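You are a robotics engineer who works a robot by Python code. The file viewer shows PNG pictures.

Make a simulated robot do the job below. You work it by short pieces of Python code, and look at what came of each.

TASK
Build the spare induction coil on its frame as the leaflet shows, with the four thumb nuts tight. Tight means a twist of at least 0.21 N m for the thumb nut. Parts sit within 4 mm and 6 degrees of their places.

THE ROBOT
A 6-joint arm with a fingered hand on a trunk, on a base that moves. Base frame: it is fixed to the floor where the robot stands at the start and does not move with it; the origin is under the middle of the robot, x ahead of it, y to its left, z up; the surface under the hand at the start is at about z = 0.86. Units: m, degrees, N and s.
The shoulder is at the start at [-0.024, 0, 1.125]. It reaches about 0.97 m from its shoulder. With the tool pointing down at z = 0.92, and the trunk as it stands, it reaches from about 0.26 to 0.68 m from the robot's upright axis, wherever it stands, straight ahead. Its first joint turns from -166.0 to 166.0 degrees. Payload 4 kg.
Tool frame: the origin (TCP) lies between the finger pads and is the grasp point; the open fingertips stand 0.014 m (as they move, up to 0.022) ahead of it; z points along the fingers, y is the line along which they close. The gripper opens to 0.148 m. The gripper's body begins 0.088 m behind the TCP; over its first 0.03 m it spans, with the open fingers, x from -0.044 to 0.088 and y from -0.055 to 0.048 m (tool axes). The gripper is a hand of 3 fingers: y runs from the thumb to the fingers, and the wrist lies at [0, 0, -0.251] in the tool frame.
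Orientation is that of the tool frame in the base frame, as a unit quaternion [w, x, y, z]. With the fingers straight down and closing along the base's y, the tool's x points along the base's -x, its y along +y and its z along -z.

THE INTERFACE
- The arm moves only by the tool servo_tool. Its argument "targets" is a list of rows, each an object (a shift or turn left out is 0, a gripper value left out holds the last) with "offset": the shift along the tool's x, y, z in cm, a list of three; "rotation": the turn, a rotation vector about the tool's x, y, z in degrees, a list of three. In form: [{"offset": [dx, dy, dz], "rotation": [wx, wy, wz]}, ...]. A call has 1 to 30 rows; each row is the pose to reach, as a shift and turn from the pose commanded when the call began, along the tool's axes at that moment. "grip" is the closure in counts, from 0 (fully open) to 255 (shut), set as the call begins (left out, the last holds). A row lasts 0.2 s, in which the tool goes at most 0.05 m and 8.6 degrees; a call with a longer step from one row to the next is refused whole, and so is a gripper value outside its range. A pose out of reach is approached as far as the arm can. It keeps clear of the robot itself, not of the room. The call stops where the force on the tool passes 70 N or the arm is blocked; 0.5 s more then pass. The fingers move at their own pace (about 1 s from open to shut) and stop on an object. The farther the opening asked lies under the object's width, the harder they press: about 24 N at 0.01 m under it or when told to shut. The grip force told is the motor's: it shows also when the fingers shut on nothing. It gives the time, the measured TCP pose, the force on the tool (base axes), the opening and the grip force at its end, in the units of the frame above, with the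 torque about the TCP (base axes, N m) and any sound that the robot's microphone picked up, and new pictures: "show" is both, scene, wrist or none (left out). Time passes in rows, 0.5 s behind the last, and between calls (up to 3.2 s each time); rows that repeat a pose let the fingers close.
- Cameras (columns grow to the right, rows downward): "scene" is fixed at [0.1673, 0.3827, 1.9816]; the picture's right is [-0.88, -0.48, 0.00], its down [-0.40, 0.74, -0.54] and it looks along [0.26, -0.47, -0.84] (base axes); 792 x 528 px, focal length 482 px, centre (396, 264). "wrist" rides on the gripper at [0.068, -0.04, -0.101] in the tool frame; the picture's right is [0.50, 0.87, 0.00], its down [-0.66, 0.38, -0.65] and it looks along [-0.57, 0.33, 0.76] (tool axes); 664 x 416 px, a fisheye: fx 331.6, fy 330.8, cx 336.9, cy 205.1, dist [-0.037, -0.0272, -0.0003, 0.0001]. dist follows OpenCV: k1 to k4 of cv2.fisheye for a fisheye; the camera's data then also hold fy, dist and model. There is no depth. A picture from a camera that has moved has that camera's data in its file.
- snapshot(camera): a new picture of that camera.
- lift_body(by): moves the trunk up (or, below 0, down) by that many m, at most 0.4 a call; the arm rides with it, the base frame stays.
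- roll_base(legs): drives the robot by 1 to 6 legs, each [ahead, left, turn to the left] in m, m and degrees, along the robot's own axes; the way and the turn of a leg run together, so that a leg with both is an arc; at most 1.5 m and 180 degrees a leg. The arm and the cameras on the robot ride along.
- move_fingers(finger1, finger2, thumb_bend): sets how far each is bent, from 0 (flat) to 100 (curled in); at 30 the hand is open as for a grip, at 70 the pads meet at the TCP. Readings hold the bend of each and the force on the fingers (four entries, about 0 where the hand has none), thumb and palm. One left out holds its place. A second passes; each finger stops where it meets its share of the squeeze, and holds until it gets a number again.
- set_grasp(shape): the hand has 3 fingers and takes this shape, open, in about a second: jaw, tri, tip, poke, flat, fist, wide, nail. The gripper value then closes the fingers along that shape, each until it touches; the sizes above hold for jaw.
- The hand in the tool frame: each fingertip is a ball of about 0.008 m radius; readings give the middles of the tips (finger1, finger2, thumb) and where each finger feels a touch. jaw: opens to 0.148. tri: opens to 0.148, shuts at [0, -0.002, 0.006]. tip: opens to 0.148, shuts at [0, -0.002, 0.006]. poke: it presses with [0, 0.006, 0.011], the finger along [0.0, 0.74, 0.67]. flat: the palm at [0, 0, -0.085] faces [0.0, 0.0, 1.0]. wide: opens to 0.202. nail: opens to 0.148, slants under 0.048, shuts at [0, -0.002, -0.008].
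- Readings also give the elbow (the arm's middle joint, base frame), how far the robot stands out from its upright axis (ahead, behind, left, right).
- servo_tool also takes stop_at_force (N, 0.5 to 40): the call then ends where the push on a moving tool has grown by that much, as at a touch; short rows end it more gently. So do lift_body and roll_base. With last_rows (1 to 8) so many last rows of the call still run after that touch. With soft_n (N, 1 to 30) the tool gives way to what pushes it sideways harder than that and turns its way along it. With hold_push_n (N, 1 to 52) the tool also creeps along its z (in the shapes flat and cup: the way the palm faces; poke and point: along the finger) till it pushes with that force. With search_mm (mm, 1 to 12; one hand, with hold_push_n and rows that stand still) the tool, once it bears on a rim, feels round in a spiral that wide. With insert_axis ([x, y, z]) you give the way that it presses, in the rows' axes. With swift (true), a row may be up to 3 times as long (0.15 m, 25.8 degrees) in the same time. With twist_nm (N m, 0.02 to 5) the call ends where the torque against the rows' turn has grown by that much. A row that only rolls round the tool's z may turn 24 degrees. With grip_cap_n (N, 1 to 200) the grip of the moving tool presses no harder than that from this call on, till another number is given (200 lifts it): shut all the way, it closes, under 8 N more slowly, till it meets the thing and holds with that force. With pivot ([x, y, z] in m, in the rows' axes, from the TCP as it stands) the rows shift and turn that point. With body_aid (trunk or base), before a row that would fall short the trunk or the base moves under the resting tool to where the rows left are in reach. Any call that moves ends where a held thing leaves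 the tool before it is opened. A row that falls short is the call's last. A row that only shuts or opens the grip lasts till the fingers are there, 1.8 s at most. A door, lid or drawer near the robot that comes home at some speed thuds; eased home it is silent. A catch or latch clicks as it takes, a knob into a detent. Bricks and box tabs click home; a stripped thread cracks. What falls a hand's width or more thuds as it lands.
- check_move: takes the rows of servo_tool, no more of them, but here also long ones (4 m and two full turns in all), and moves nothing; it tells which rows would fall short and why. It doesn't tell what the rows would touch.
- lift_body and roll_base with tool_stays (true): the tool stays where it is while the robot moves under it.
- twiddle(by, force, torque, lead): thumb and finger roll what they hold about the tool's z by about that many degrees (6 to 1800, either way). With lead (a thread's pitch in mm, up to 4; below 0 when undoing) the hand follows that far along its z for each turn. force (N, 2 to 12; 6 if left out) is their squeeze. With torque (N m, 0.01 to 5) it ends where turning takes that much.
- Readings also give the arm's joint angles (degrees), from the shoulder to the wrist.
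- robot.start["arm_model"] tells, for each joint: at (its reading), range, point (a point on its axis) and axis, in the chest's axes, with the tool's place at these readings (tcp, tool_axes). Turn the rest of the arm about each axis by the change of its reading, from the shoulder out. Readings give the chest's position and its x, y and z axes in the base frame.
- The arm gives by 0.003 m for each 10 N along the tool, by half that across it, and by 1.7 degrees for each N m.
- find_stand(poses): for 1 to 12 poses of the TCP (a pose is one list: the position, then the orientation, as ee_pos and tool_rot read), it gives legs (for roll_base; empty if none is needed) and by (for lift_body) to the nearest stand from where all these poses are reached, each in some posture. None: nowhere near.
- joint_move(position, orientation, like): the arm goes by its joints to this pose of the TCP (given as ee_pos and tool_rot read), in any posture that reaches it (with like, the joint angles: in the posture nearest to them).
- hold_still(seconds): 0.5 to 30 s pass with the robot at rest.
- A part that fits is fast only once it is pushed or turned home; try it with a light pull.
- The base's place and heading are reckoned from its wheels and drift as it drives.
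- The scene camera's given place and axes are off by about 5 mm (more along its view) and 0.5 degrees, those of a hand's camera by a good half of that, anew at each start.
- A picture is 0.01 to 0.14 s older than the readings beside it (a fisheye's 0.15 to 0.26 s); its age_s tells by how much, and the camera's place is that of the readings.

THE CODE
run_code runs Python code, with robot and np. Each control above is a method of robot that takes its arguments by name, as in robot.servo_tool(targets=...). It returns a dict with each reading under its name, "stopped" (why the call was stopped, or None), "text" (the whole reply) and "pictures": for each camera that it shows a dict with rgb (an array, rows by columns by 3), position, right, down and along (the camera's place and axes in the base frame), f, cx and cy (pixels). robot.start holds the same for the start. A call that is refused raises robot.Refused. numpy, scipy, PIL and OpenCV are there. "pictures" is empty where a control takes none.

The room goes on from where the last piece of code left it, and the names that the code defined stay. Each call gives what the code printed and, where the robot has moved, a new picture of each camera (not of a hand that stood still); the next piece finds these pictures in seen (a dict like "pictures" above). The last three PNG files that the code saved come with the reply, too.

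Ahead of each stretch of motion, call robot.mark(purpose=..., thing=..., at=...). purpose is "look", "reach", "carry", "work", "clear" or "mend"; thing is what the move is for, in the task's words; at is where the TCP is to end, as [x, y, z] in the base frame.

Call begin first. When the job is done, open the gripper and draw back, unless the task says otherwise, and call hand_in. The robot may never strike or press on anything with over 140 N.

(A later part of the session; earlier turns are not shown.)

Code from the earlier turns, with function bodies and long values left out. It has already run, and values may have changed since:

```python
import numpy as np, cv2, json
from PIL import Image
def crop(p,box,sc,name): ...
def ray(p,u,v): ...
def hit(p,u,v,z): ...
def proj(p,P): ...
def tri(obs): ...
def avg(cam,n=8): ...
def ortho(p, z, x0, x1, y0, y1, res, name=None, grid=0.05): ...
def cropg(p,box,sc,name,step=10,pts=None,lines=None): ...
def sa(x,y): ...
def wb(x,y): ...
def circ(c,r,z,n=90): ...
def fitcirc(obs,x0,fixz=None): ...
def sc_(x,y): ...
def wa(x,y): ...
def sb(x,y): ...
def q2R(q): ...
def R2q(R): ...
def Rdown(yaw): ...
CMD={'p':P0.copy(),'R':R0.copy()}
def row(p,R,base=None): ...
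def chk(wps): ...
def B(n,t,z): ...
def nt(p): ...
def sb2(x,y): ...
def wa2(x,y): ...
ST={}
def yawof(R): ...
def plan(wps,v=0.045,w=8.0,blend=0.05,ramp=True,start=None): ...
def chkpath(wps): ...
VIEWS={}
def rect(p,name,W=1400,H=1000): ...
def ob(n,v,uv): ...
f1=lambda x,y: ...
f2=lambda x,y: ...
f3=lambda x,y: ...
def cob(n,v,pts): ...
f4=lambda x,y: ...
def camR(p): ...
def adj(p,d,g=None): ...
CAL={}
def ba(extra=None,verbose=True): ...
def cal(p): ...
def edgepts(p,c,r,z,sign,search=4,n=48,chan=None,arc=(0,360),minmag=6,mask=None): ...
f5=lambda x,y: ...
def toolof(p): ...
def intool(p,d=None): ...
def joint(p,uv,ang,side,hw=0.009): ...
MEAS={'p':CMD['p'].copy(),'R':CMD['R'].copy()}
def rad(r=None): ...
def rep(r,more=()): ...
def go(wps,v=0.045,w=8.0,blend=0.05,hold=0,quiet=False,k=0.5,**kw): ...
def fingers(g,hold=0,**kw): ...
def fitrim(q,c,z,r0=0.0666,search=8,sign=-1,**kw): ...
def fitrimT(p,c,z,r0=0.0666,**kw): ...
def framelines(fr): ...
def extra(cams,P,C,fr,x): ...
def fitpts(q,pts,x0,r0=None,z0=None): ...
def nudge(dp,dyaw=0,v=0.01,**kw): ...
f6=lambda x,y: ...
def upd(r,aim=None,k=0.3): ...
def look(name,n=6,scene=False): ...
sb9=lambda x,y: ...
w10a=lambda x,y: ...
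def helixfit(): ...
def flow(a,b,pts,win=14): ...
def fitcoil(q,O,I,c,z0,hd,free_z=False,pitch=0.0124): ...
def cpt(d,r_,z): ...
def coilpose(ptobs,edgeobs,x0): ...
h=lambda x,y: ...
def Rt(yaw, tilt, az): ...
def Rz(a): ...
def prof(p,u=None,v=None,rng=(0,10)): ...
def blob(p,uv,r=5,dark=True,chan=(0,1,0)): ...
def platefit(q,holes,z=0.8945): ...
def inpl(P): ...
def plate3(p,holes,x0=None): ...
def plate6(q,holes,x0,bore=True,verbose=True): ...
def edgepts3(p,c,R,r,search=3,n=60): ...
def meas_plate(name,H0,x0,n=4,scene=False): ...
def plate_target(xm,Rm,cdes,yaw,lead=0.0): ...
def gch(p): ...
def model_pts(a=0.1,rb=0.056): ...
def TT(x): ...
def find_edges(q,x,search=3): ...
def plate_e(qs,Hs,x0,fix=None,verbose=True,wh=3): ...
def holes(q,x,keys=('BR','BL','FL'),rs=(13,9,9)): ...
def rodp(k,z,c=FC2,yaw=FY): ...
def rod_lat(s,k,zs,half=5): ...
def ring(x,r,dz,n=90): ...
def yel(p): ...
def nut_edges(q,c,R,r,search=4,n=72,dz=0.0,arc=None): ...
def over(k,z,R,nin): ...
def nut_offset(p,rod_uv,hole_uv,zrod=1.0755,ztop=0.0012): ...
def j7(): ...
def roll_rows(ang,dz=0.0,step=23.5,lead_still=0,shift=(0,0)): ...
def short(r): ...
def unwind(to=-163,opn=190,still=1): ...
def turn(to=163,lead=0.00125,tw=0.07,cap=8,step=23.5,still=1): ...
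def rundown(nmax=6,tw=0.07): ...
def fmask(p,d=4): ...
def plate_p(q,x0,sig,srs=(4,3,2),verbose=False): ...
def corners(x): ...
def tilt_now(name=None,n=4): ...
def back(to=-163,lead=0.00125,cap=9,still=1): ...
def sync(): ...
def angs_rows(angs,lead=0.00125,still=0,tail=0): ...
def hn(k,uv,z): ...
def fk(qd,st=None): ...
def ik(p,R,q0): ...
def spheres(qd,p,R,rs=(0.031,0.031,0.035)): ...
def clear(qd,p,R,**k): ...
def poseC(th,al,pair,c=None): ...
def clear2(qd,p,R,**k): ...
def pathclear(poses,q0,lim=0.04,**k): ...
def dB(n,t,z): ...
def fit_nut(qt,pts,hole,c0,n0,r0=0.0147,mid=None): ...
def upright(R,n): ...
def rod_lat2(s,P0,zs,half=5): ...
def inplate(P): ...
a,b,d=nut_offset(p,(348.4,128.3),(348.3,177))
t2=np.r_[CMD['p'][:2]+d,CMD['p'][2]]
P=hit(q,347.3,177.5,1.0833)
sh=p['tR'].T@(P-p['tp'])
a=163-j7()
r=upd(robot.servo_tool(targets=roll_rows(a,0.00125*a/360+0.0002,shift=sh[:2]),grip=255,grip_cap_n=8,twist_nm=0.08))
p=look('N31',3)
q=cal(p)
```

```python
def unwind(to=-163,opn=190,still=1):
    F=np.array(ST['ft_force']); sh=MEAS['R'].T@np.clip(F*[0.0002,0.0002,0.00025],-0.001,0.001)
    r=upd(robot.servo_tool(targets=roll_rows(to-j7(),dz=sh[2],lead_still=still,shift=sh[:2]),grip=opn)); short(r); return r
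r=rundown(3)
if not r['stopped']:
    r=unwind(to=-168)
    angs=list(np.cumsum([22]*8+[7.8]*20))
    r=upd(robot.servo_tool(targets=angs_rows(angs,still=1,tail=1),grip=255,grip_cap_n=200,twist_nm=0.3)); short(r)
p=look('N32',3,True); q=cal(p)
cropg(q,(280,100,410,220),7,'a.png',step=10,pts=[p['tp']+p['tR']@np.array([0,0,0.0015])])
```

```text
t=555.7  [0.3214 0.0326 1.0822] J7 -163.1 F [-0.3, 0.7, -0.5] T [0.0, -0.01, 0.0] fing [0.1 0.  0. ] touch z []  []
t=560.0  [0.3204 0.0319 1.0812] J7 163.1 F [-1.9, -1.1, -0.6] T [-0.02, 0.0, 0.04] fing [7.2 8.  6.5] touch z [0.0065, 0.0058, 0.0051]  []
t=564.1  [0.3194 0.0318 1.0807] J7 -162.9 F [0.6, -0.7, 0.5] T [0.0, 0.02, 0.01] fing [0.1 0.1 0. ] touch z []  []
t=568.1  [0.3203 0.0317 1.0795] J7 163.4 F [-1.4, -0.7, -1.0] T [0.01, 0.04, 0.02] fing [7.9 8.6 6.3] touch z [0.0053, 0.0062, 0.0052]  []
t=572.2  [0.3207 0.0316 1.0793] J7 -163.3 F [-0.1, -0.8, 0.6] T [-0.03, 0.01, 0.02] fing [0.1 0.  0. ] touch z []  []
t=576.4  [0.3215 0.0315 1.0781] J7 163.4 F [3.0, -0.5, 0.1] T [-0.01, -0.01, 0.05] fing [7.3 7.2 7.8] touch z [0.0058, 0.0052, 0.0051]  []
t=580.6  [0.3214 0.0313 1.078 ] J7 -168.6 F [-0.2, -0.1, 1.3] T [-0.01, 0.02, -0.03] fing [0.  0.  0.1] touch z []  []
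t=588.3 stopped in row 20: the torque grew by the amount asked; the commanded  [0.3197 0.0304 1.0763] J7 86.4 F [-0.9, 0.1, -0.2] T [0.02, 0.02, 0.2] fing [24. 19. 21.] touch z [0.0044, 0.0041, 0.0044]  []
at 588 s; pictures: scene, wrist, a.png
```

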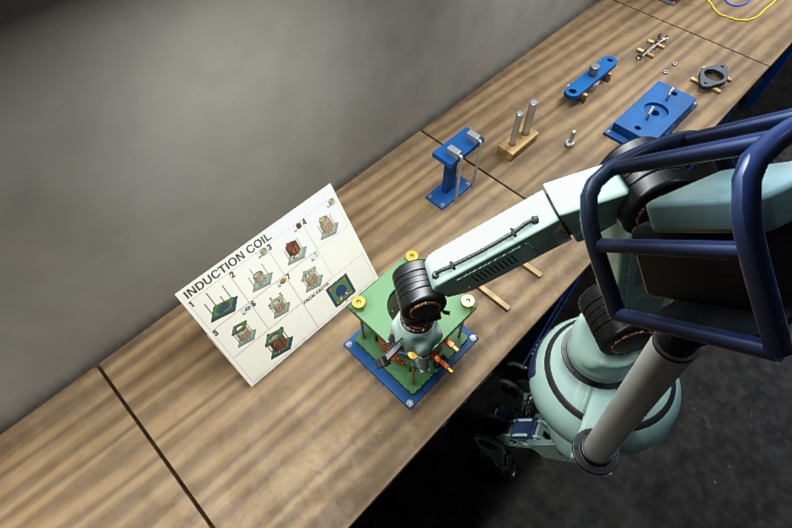

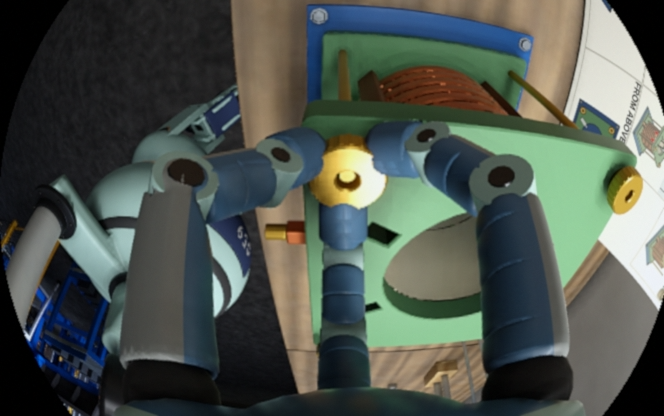

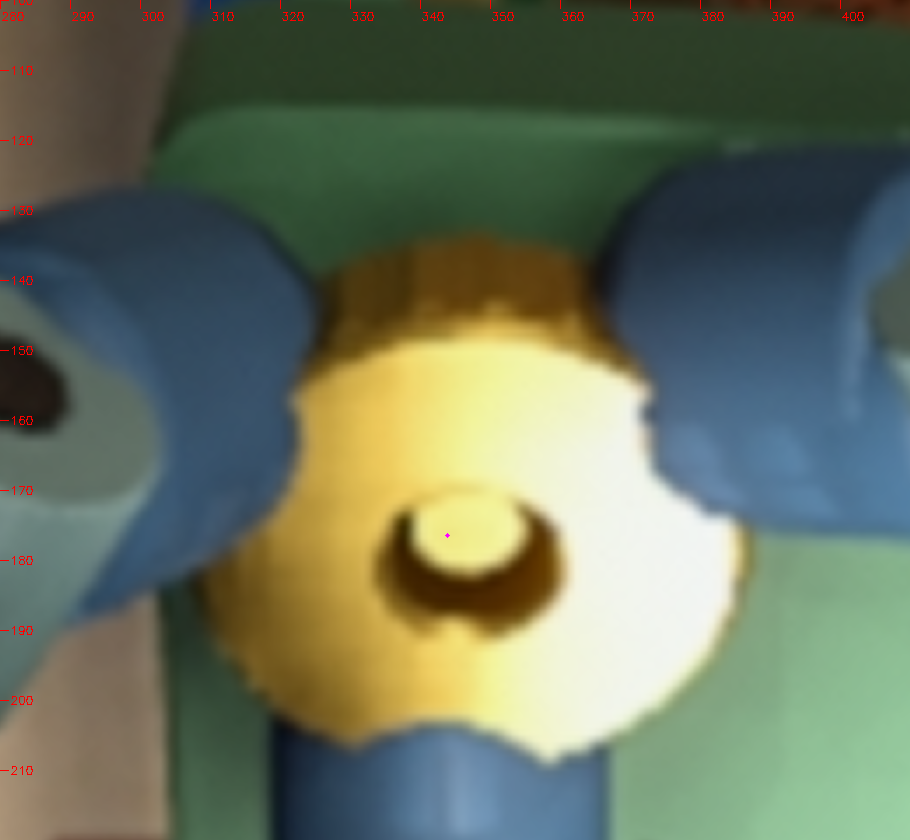

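```python
def snug(deg=12,step=3,**kw):
    r=upd(robot.servo_tool(targets=angs_rows(np.arange(step,deg+.1,step),lead=0,**kw),grip=255,grip_cap_n=200)); short(r); return r
r=snug(9)
```

```text
t=589.2  [0.3184 0.0308 1.0758] J7 95.1 F [-2.1, -0.7, -0.3] T [-0.02, -0.06, 0.31] fing [26.1 17.9 24.3] touch z [0.0052, 0.0041, 0.004]  []
at 589 s; pictures: scene, wrist
```

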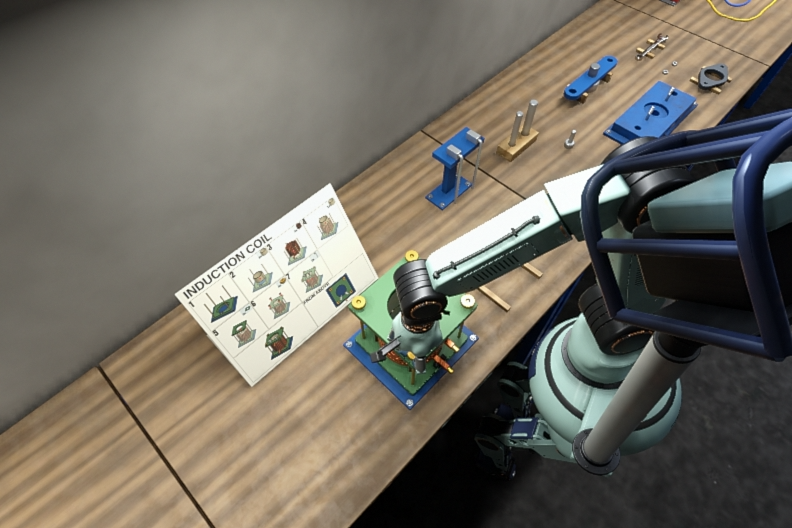

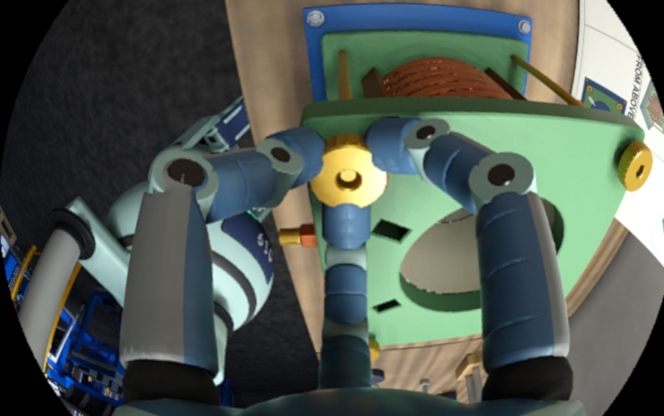

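```python
r=snug(9)
def goto_nut(xy,yaw,name,z=1.0797):
    robot.mark(purpose='clear',thing='thumb nut',at=(CMD['p']+[0,0,0.03]).round(4).tolist())
    fingers(172); sync()
    y0=yawof(CMD['R']); dy=(yaw-y0+180)%360-180
    robot.mark(purpose='reach',thing='thumb nut',at=[xy[0],xy[1],z])
    WP=[(np.r_[CMD['p'][:2],1.108],Rdown(y0+0.1*dy)),(np.r_[xy,1.108],Rdown(y0+0.9*dy)),(np.r_[xy,z],Rdown(yaw))]
    c=chkpath(plan(WP,v=0.03,w=8.4,blend=0.02))
    if not c.startswith('every'): print(c); return None
    r=go(WP,v=0.025,w=8.4,blend=0.015,hold=2,k=1)
    p=look(name,3); q=cal(p)
    cropg(q,(280,100,410,220),7,'a.png',step=10,pts=[p['tp']+p['tR']@np.array([0.015*np.cos(a),0.015*np.sin(a),0.0012]) for a in np.linspace(0,6.28,40)]+[p['tp']+p['tR']@np.array([0,0,0.0012])])
    return p
p=goto_nut(np.array([0.2765,-0.1265]),165,'N33')
```

```text
t=590.1  [0.3192 0.0315 1.0761] J7 104.2 F [-0.7, 0.4, 0.0] T [0.02, -0.01, 0.36] fing [24.5 18.4 22.3] touch z [0.0048, 0.0029, 0.0033]  []
t=591.5 stop: None read [0.3202, 0.031, 1.0778] cam [0.3197 0.0311 1.0773] yaw 27.41 z [-0.0047  0.0004 -1.    ] F [0.4, 0.3, 2.1] T [0.0, -0.07, 0.02] w 0.0486 ff 0.1 fingers [0.0, 0.0, 0.1, 0.0, 0.1, 0.1] rad [0.0313 0.0315 0.0314] q [-39.2, 2.9, 0.0, 115.1, -5.6, 56.4, 104.8]
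   mean force : [-0.65, -0.34, 1.64]
t=596.7 stop: None read [0.2773, -0.1247, 1.0791] cam [ 0.2772 -0.1243  1.0788] yaw 164.90 z [-0.0039  0.0016 -1.    ] F [0.2, 0.2, 0.9] T [0.01, 0.02, 0.0] w 0.0493 ff 0.0 fingers [0.1, 0.0, 0.1, 0.1, 0.0, 0.0] rad [0.0313 0.0322 0.0314] q [-18.5, -14.5, 0.0, 133.2, -2.9, 54.2, -54.8]
   mean force : [-0.16, 0.3, 0.15]
at 597 s; pictures: scene, wrist, a.png
```

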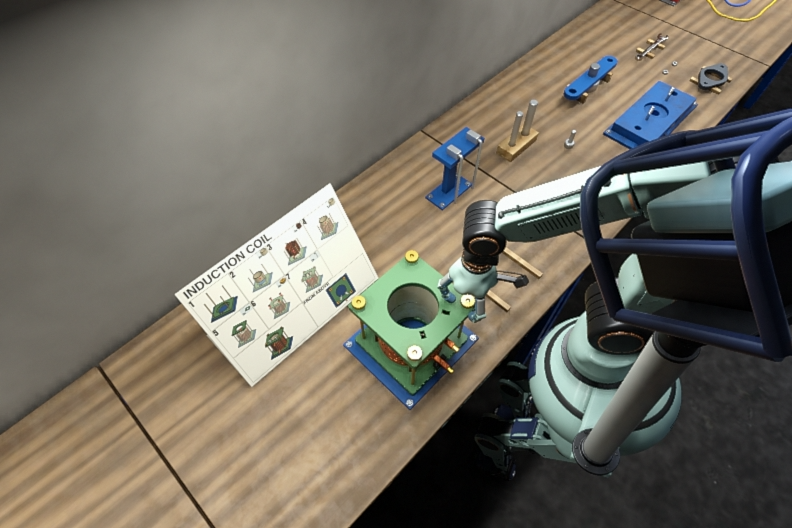

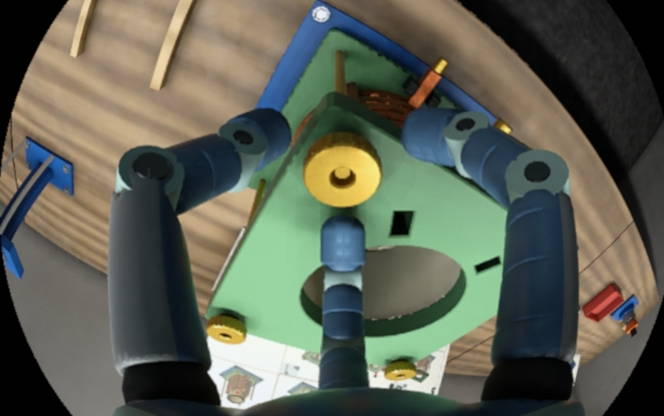

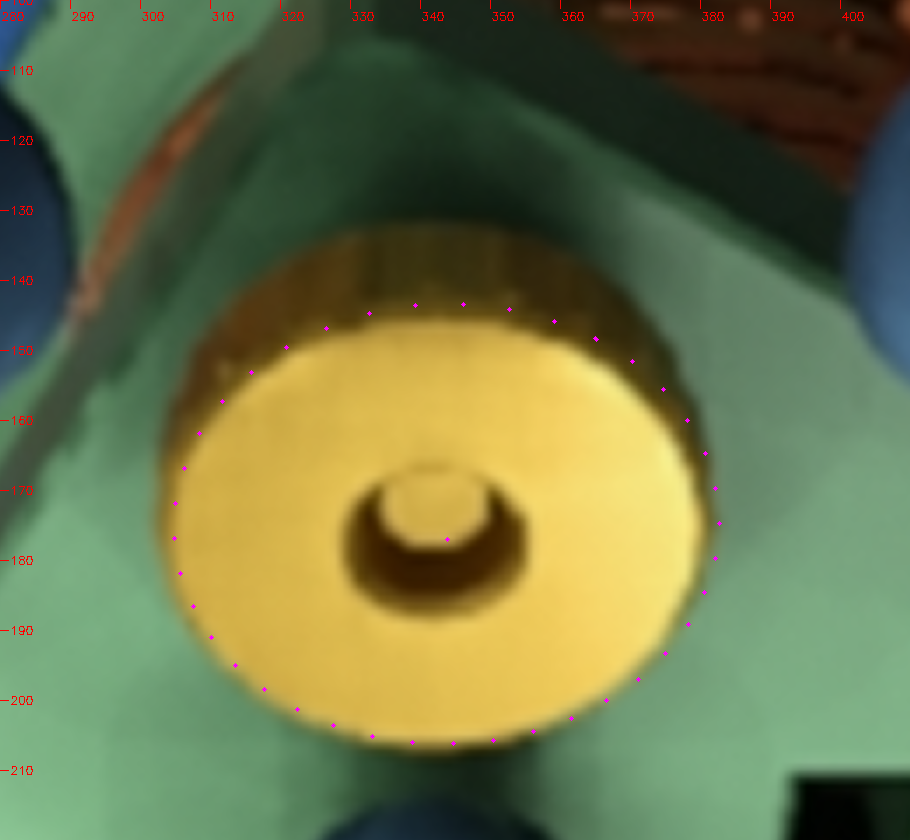

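```python
def tighten(p,uv,deg=180,step=7.5,tw=0.34):
    P=hit(cal(p),*uv,1.0786); o=p['tR'].T@(P+[0,0,0.0012]-p['tp'])*100; print('nut',np.round(P,4),np.round(o,2))
    robot.mark(purpose='work',thing='thumb nut',at=(P+[0,0,0.001]).round(4).tolist())
    rows=[{'offset':o.tolist(),'rotation':[0,0,0]}]*5+[{'offset':(o+[0,0,0.125*a/360]).tolist(),'rotation':[0,0,float(a)]} for a in np.arange(step,deg+.1,step)]
    j0=j7(); r=upd(robot.servo_tool(targets=rows,grip=255,grip_cap_n=200,twist_nm=tw)); short(r); print('turned',round(j7()-j0)); return r,P
r,PFR=tighten(p,(342.2,177.4))
```

```text
nut [ 0.2769 -0.125   1.0786] [ 0.02 -0.08 -0.1 ]
t=604.6 stopped in row 28: the torque grew by the amount asked; the commanded  [ 0.2776 -0.126   1.078 ] J7 106.1 F [1.5, 2.9, 0.6] T [0.02, 0.0, 0.34] fing [24.2 24.9 18.1] touch z [0.0048, 0.005, 0.0049]  []
turned 161
at 605 s; pictures: scene, wrist
```

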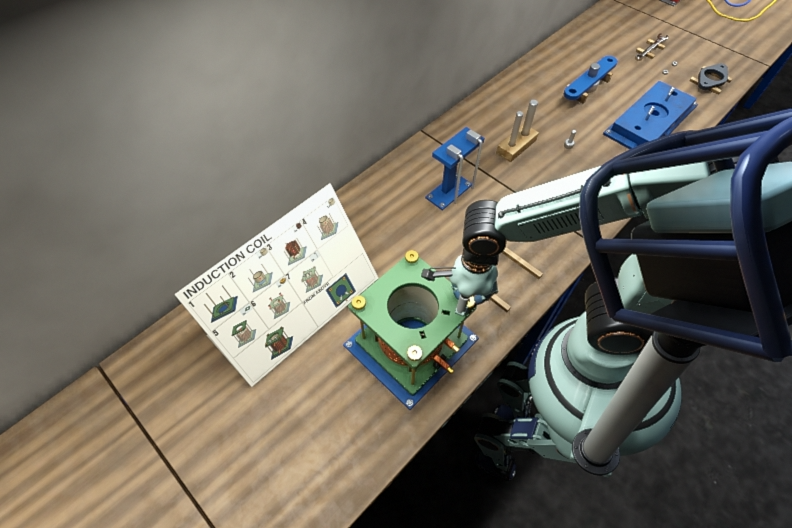

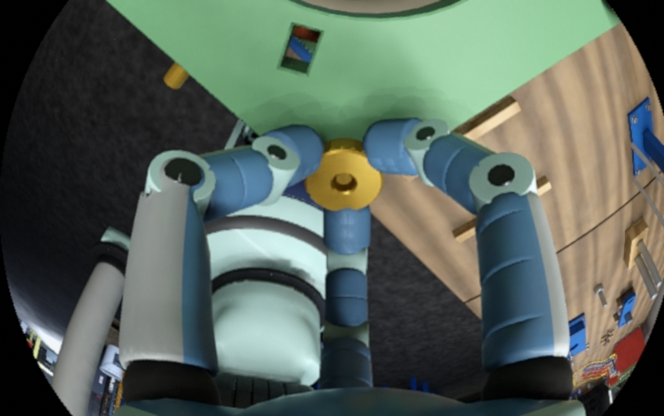

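```python
p=goto_nut(np.array([0.3203,0.0312]),62,'N34',z=1.080)
```

```text
t=605.7 stop: None read [0.2769, -0.127, 1.0788] cam [ 0.2772 -0.1268  1.0782] yaw 3.27 z [ 0.001   0.0035 -1.    ] F [0.8, 0.2, 0.2] T [0.02, 0.02, -0.01] w 0.0502 ff 0.0 fingers [0.0, 0.0, 0.1, 0.0, 0.1, 0.0] rad [0.0324 0.0323 0.0321] q [-18.0, -14.6, 0.0, 133.4, -2.7, 53.9, 106.4]
   mean force : [0.77, 0.98, 0.0]
t=608.4 stop: None read [0.3189, 0.0319, 1.0805] cam [0.3199 0.0322 1.0803] yaw 62.08 z [-0.0013 -0.0014 -1.    ] F [-0.6, 1.3, -0.1] T [0.0, 0.0, 0.03] w 0.0501 ff 0.0 fingers [0.1, 0.1, 0.1, 0.0, 0.0, 0.1] rad [0.0324 0.0323 0.0321] q [-39.4, 2.7, 0.0, 114.8, -5.9, 56.9, 70.4]
   mean force : [-0.19, 0.34, 0.07]
at 608 s; pictures: scene, wrist, a.png
```

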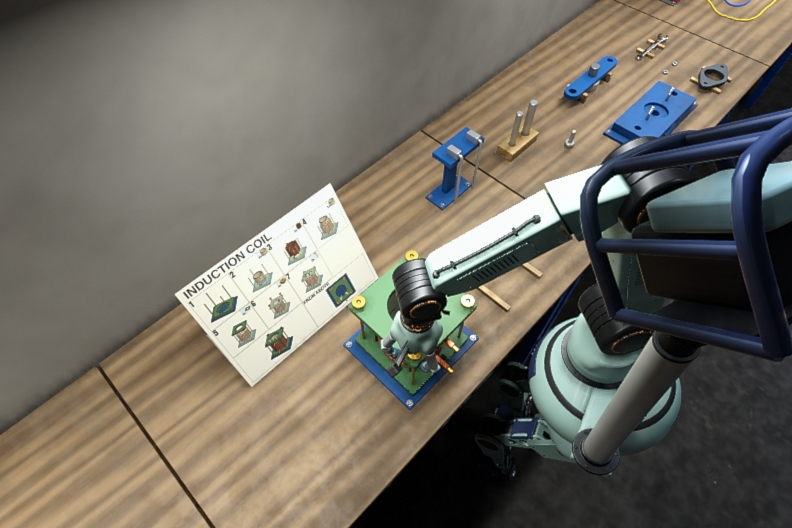

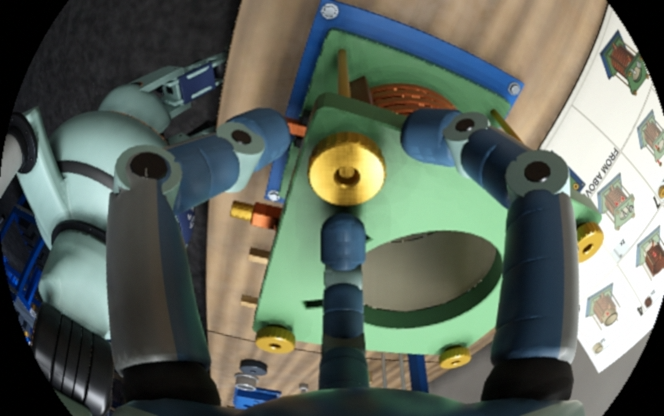

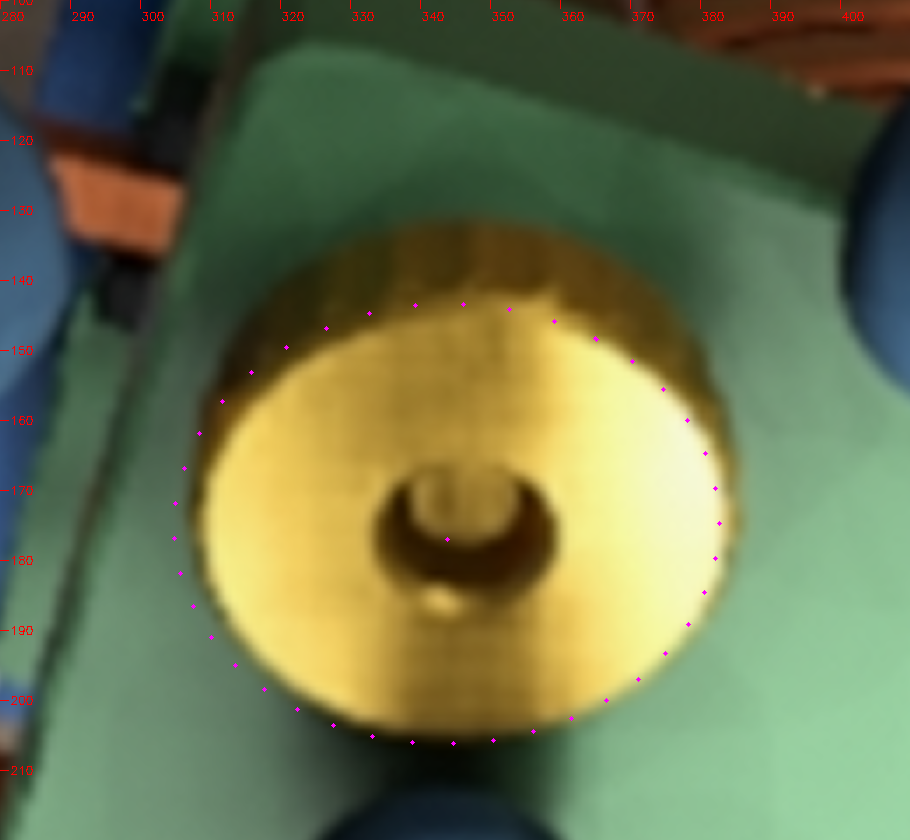

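```python
r,PFL=tighten(p,(346.4,176.5),deg=88,step=4,tw=0.32)
if r['stopped']: p=goto_nut(np.array([0.4795,-0.0122]),62,'N35',z=1.080)
```

```text
nut [0.3209 0.0321 1.0786] [0.04 0.1  0.05]
t=611.8 stopped in row 13: the torque grew by the amount asked; the commanded  [0.3214 0.0321 1.0788] J7 97.1 F [1.0, 0.5, 0.2] T [-0.04, 0.04, 0.33] fing [23.6 26.9 20.4] touch z [0.0049, 0.0051, 0.0034]  []
turned 27
t=612.8 stop: None read [0.321, 0.0313, 1.0788] cam [0.321  0.0318 1.0784] yaw 34.63 z [-0.002  -0.0002 -1.    ] F [0.0, -1.0, -0.2] T [0.03, -0.01, 0.0] w 0.0498 ff 0.0 fingers [0.0, 0.1, 0.1, 0.0, 0.0, 0.1] rad [0.0325 0.0329 0.0323] q [-39.2, 3.0, 0.0, 114.7, -5.8, 56.7, 97.6]
   mean force : [0.38, 0.56, 0.3]
t=615.3 stop: None read [0.4776, -0.0137, 1.0785] cam [ 0.4783 -0.014   1.0796] yaw 62.11 z [ 0.0014 -0.0058 -1.    ] F [0.2, 0.7, 0.7] T [-0.01, 0.01, 0.0] w 0.0493 ff 0.1 fingers [0.0, 0.1, 0.1, 0.1, 0.0, 0.1] rad [0.0325 0.0329 0.0323] q [-23.5, 18.0, 0.0, 91.1, -3.7, 64.0, 53.1]
   mean force : [0.41, 0.14, -0.27]
at 615 s; pictures: scene, wrist, a.png
```

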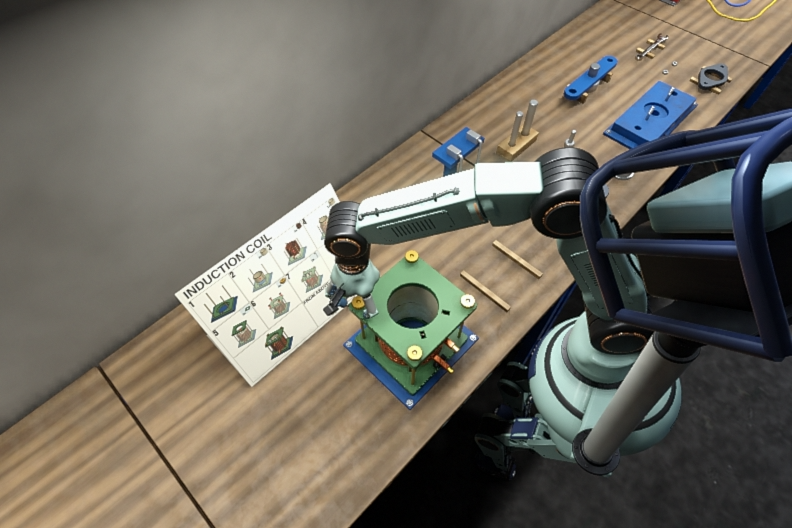

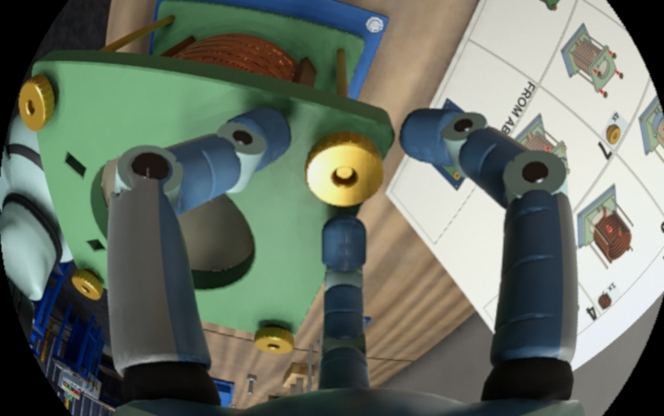

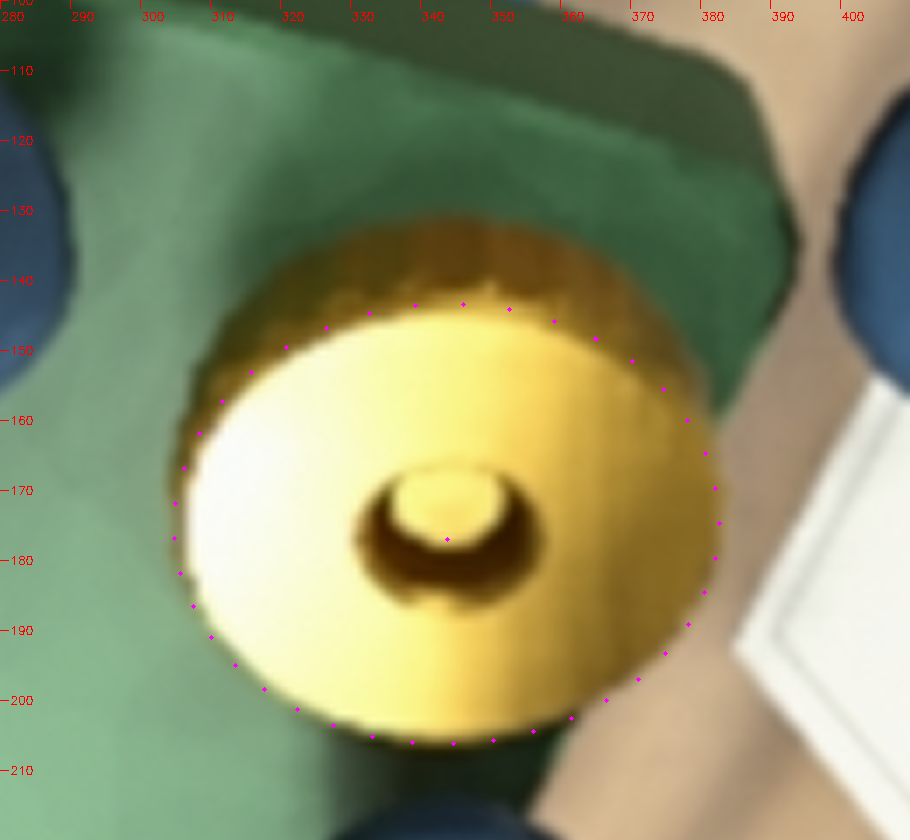

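```python
r,PBL=tighten(p,(344.2,177),deg=100,step=4,tw=0.32)
if r['stopped']: p=goto_nut(np.array([0.4352,-0.1705]),45,'N36',z=1.080)
```

```text
nut [ 0.4784 -0.0139  1.0786] [ 0.02  0.01 -0.02]
t=620.1 stopped in row 14: the torque grew by the amount asked; the commanded  [ 0.4807 -0.0117  1.0788] J7 82.8 F [1.8, 2.3, -0.5] T [0.01, 0.02, 0.33] fing [23.8 27.8 22.2] touch z [0.005, 0.0056, 0.0061]  []
turned 30
t=621.2 stop: None read [0.479, -0.0125, 1.0792] cam [ 0.4802 -0.0123  1.0791] yaw 31.71 z [-0.0007 -0.0012 -1.    ] F [-0.5, -0.1, 1.0] T [0.0, 0.0, -0.01] w 0.0491 ff 0.1 fingers [0.0, 0.1, 0.0, 0.0, 0.1, 0.0] rad [0.033  0.0319 0.0322] q [-23.5, 18.3, 0.0, 90.7, -3.5, 64.1, 83.3]
   mean force : [0.88, 0.69, -0.44]
t=623.7 stop: None read [0.4346, -0.1714, 1.0804] cam [ 0.4351 -0.1711  1.0799] yaw 45.13 z [ 0.0017  0.0031 -1.    ] F [-0.2, -0.3, -0.7] T [0.0, 0.0, -0.01] w 0.0487 ff 0.1 fingers [0.1, 0.0, 0.0, 0.1, 0.0, 0.0] rad [0.0318 0.0319 0.0322] q [-5.2, 6.1, 0.0, 108.1, -0.7, 58.0, 50.6]
   mean force : [-0.04, -0.13, -0.47]
at 624 s; pictures: scene, wrist, a.png
```

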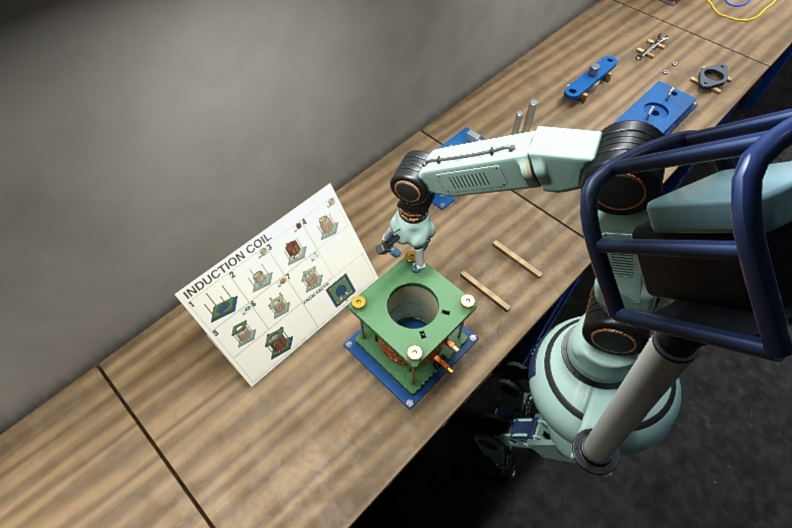

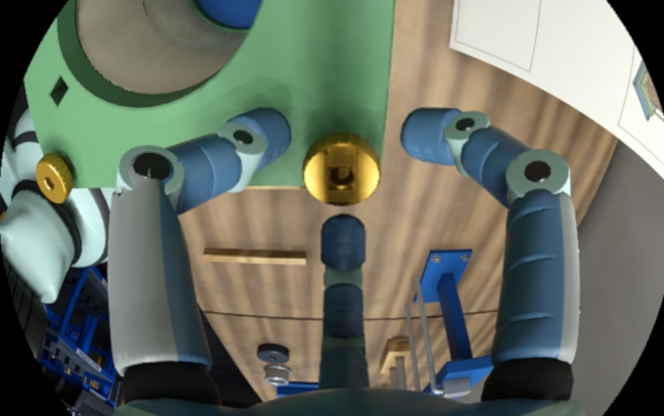

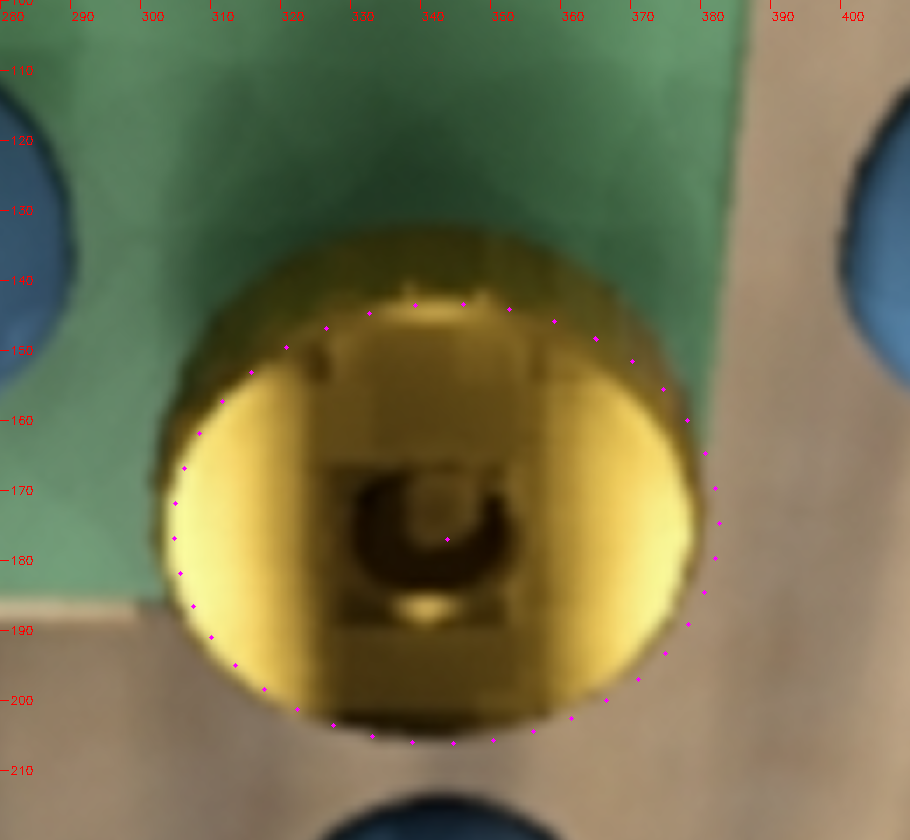

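```python
r,PBR=tighten(p,(341.5,176.5),deg=100,step=4,tw=0.32)
cropg(cal(VIEWS['N36']),(390,235,520,410),8,'a.png',step=10)
```

```text
nut [ 0.4343 -0.1707  1.0786] [-0.03 -0.08  0.01]
t=628.7 stopped in row 14: the torque grew by the amount asked; the commanded  [ 0.4359 -0.1701  1.0783] J7 81.9 F [3.6, 1.1, 0.0] T [-0.02, 0.03, 0.35] fing [24.  28.2 20.1] touch z [0.0043, 0.0045, 0.004]  []
turned 31
at 629 s; pictures: scene, wrist, a.png
```

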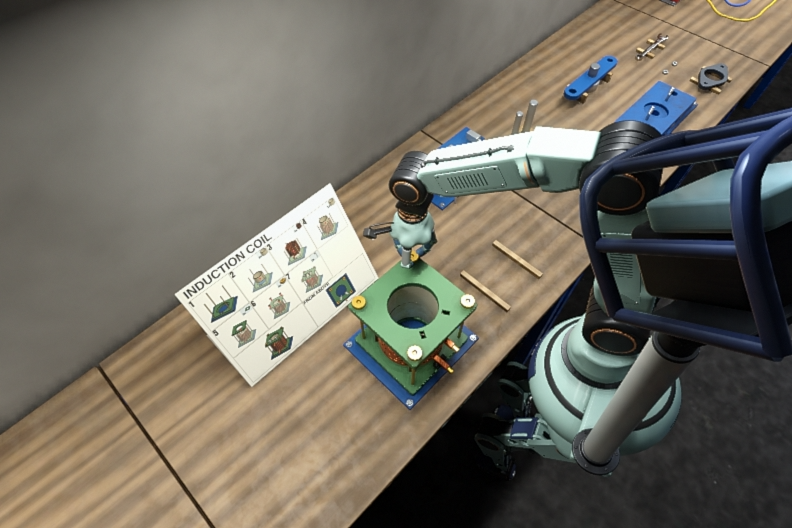

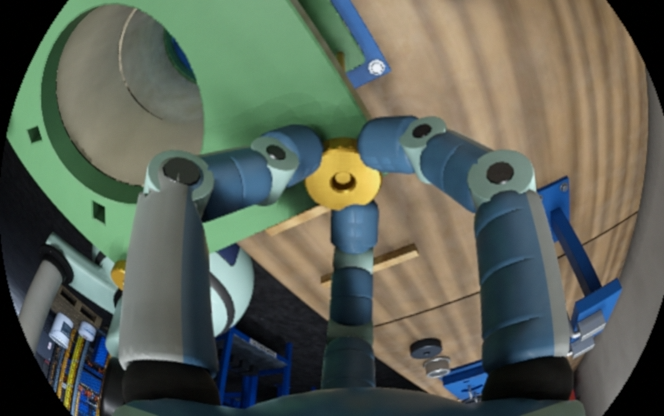

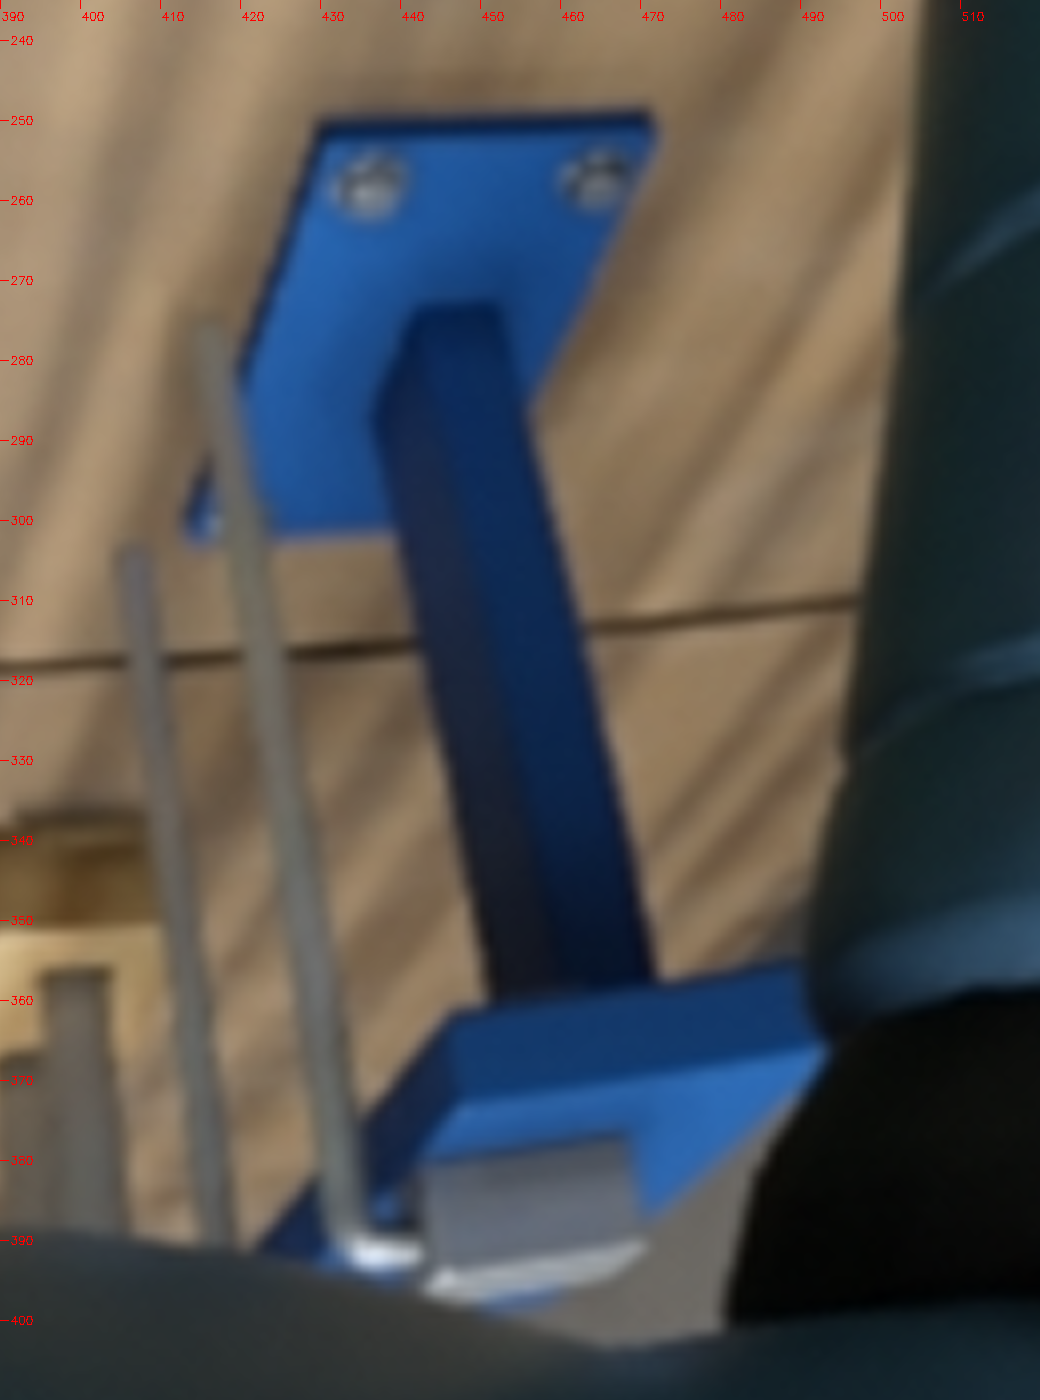

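```python
q=cal(VIEWS['N36']); s=adj(VIEWS['N10_s'],CAL['ds'])
DR=np.array([0.0002,-0.0028,0])   # how things now appear shifted after the base's trip
s2=dict(s); s2['position']=s['position']+DR
for nm,us,uw in [('L front-left',(456.6,153.6),(443.5,394.6)),('L back-left',(446.4,147.3),(470.6,390.4)),('L foot back-left',(446.2,152.3),(468.5,376.9)),('stand FL',(450.3,164.8),(447.5,373)),('stand BL',(432,152.3),(493.5,366)),('rod tip L',(454.6,203),(416,275.5)),('rod tip R',(471.8,188.3),(406.7,303.5))]:
    P,res=tri([(s2,*us),(q,*uw)]); print(nm,np.round(nt(P),4),res)
for nm,c in [('L',[(446.4,147.3),(451.1,144.1),(460.9,150.7),(456.6,153.6)]),('R',[(466.2,132.1),(470.7,129.4),(480.5,135.5),(476.4,138.2)])]:
    print(nm,[np.round(nt(hit(s2,*u,1.083))[:2],4) for u in c])
cropg(cal(VIEWS['N24']),(115,45,205,125),12,'a.png',step=0); Image.open('a.png').rotate(-100,expand=True,resample=Image.BICUBIC).save('a.png')
```

```text
L front-left [ 0.5988 -0.3502  1.0839] [array([0.6, 0.4]), array([1.5, 0.2])]
L back-left [ 0.6338 -0.3488  1.0841] [array([0.3, 0.2]), array([0.8, 0. ])]
L foot back-left [ 0.6351 -0.3516  1.0637] [array([0.3, 0.2]), array([0.6, 0. ])]
stand FL [ 0.5977 -0.3259  1.0625] [array([0.2, 0.2]), array([0.6, 0.1])]
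stand BL [ 0.6612 -0.326   1.063 ] [array([0.7, 0.3]), array([ 1.5, -0.1])]
rod tip L [ 0.5879 -0.3556  0.8925] [array([0., 0.]), array([0.1, 0. ])]
rod tip R [ 0.5888 -0.4343  0.8927] [array([0.1, 0.1]), array([0.2, 0.1])]
L [array([ 0.6356, -0.3497]), array([ 0.6348, -0.3672]), array([ 0.6004, -0.3669]), array([ 0.6014, -0.3511])]
R [array([ 0.6363, -0.43  ]), array([ 0.6346, -0.4466]), array([ 0.6006, -0.4469]), array([ 0.6018, -0.4312])]
at 629 s; pictures: a.png
```

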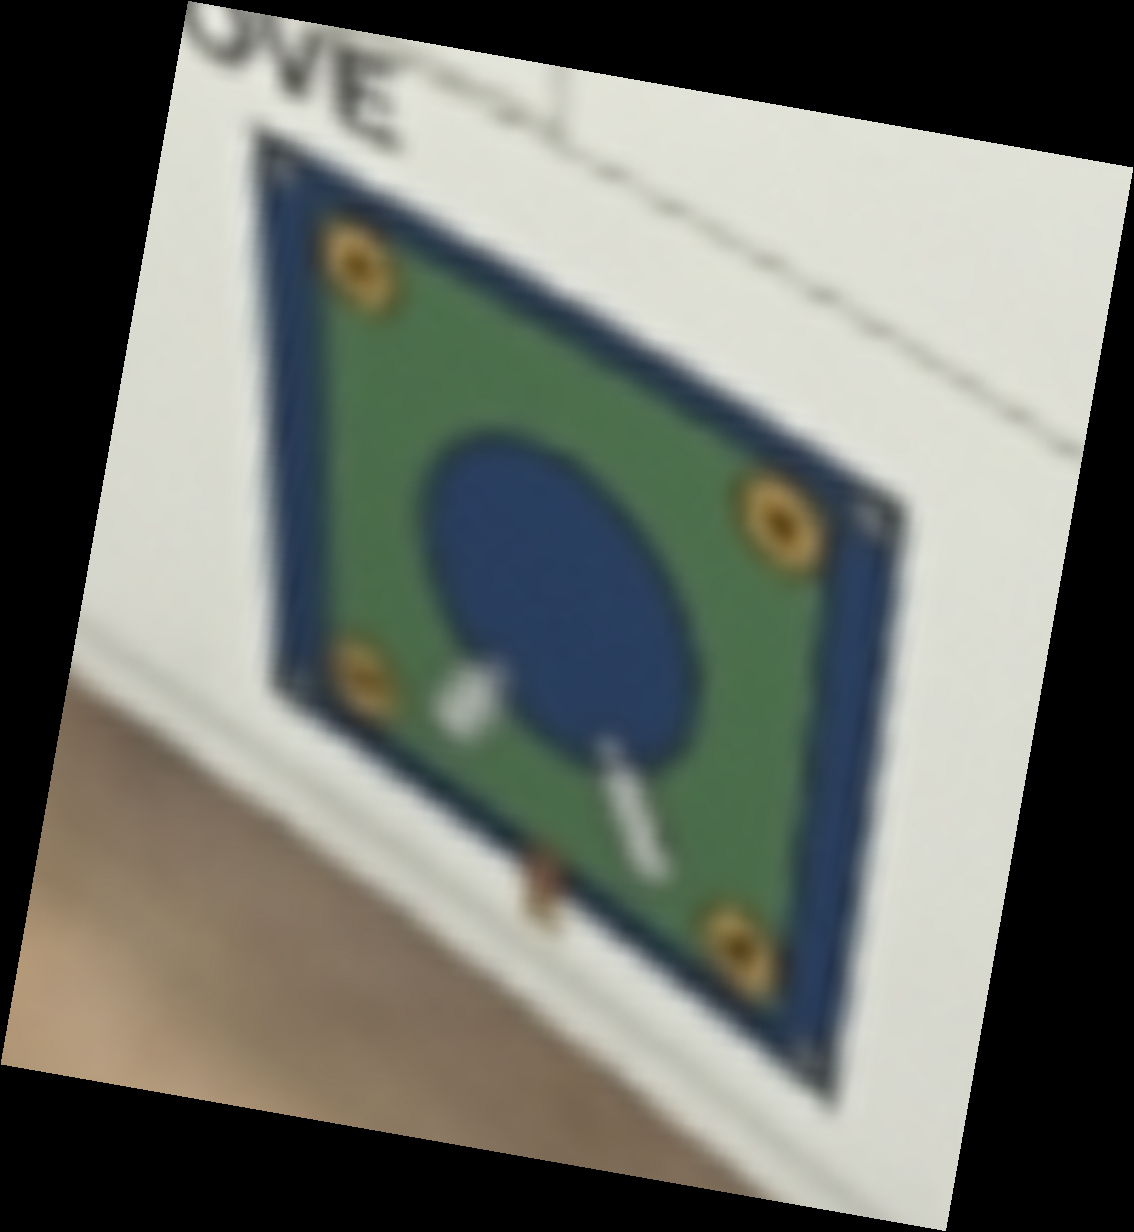

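```python
robot.mark(purpose='clear',thing='thumb nut',at=(CMD['p']+[0,0,0.035]).round(4).tolist())
r=fingers(170); sync()
RH=Rdown(-16); hL=B(0.6165,-0.358-0.0085,1.0805)
robot.mark(purpose='reach',thing='hook',at=hL.round(4).tolist())
WP=[(CMD['p']+[0,0,0.045],CMD['R']),(hL+[-0.005,0.03,0.06],RH),(hL+[0,0,0.04],RH)]
c=chkpath(plan(WP)); print(c)
r=go(WP,v=0.04,blend=0.03,hold=2,k=1)
p=look('H1',5,True); q=cal(p)
def boxl(c,yaw,L=0.035,W=0.016,z0=1.0625,z1=1.084):
    A=[np.r_[c[:2]+Rz(yaw)[:2,:2]@[a*L/2,b*W/2],0] for a,b in((1,1),(1,-1),(-1,-1),(-1,1),(1,1))]
    return [[a+[0,0,z1] for a in A],[a+[0,0,z0] for a in A]]
cropg(q,(230,40,470,240),6,'a.png',step=10,lines=boxl(B(0.6165,-0.358,0),-16)+boxl(B(0.617,-0.438,0),-16))
```

```text
t=629.8 stop: None read [0.4363, -0.1703, 1.0792] cam [ 0.436  -0.1699  1.0791] yaw 13.59 z [-0.0003 -0.     -1.    ] F [0.2, -0.7, -0.8] T [0.01, -0.02, 0.01] w 0.05 ff 0.0 fingers [0.0, 0.0, 0.0, 0.0, 0.1, 0.0] rad [0.0336 0.033  0.0317] q [-5.4, 6.3, 0.0, 107.9, -0.9, 58.3, 82.4]
   mean force : [1.11, 0.44, 0.1]
every row is in reach
t=632.8 stop: None read [0.4884, -0.523, 1.1207] cam [ 0.4898 -0.5222  1.1214] yaw 344.18 z [-0.0021 -0.0028 -1.    ] F [0.0, -0.8, 0.0] T [-0.02, 0.06, 0.0] w 0.0493 ff 0.0 fingers [0.1, 0.0, 0.0, 0.1, 0.1, 0.0] rad [0.0313 0.033  0.0317] q [34.4, 27.2, 0.0, 70.0, 4.2, 76.6, 70.8]
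   mean force : [-0.27, -0.07, 0.03]
at 633 s; pictures: scene, wrist, a.png
```

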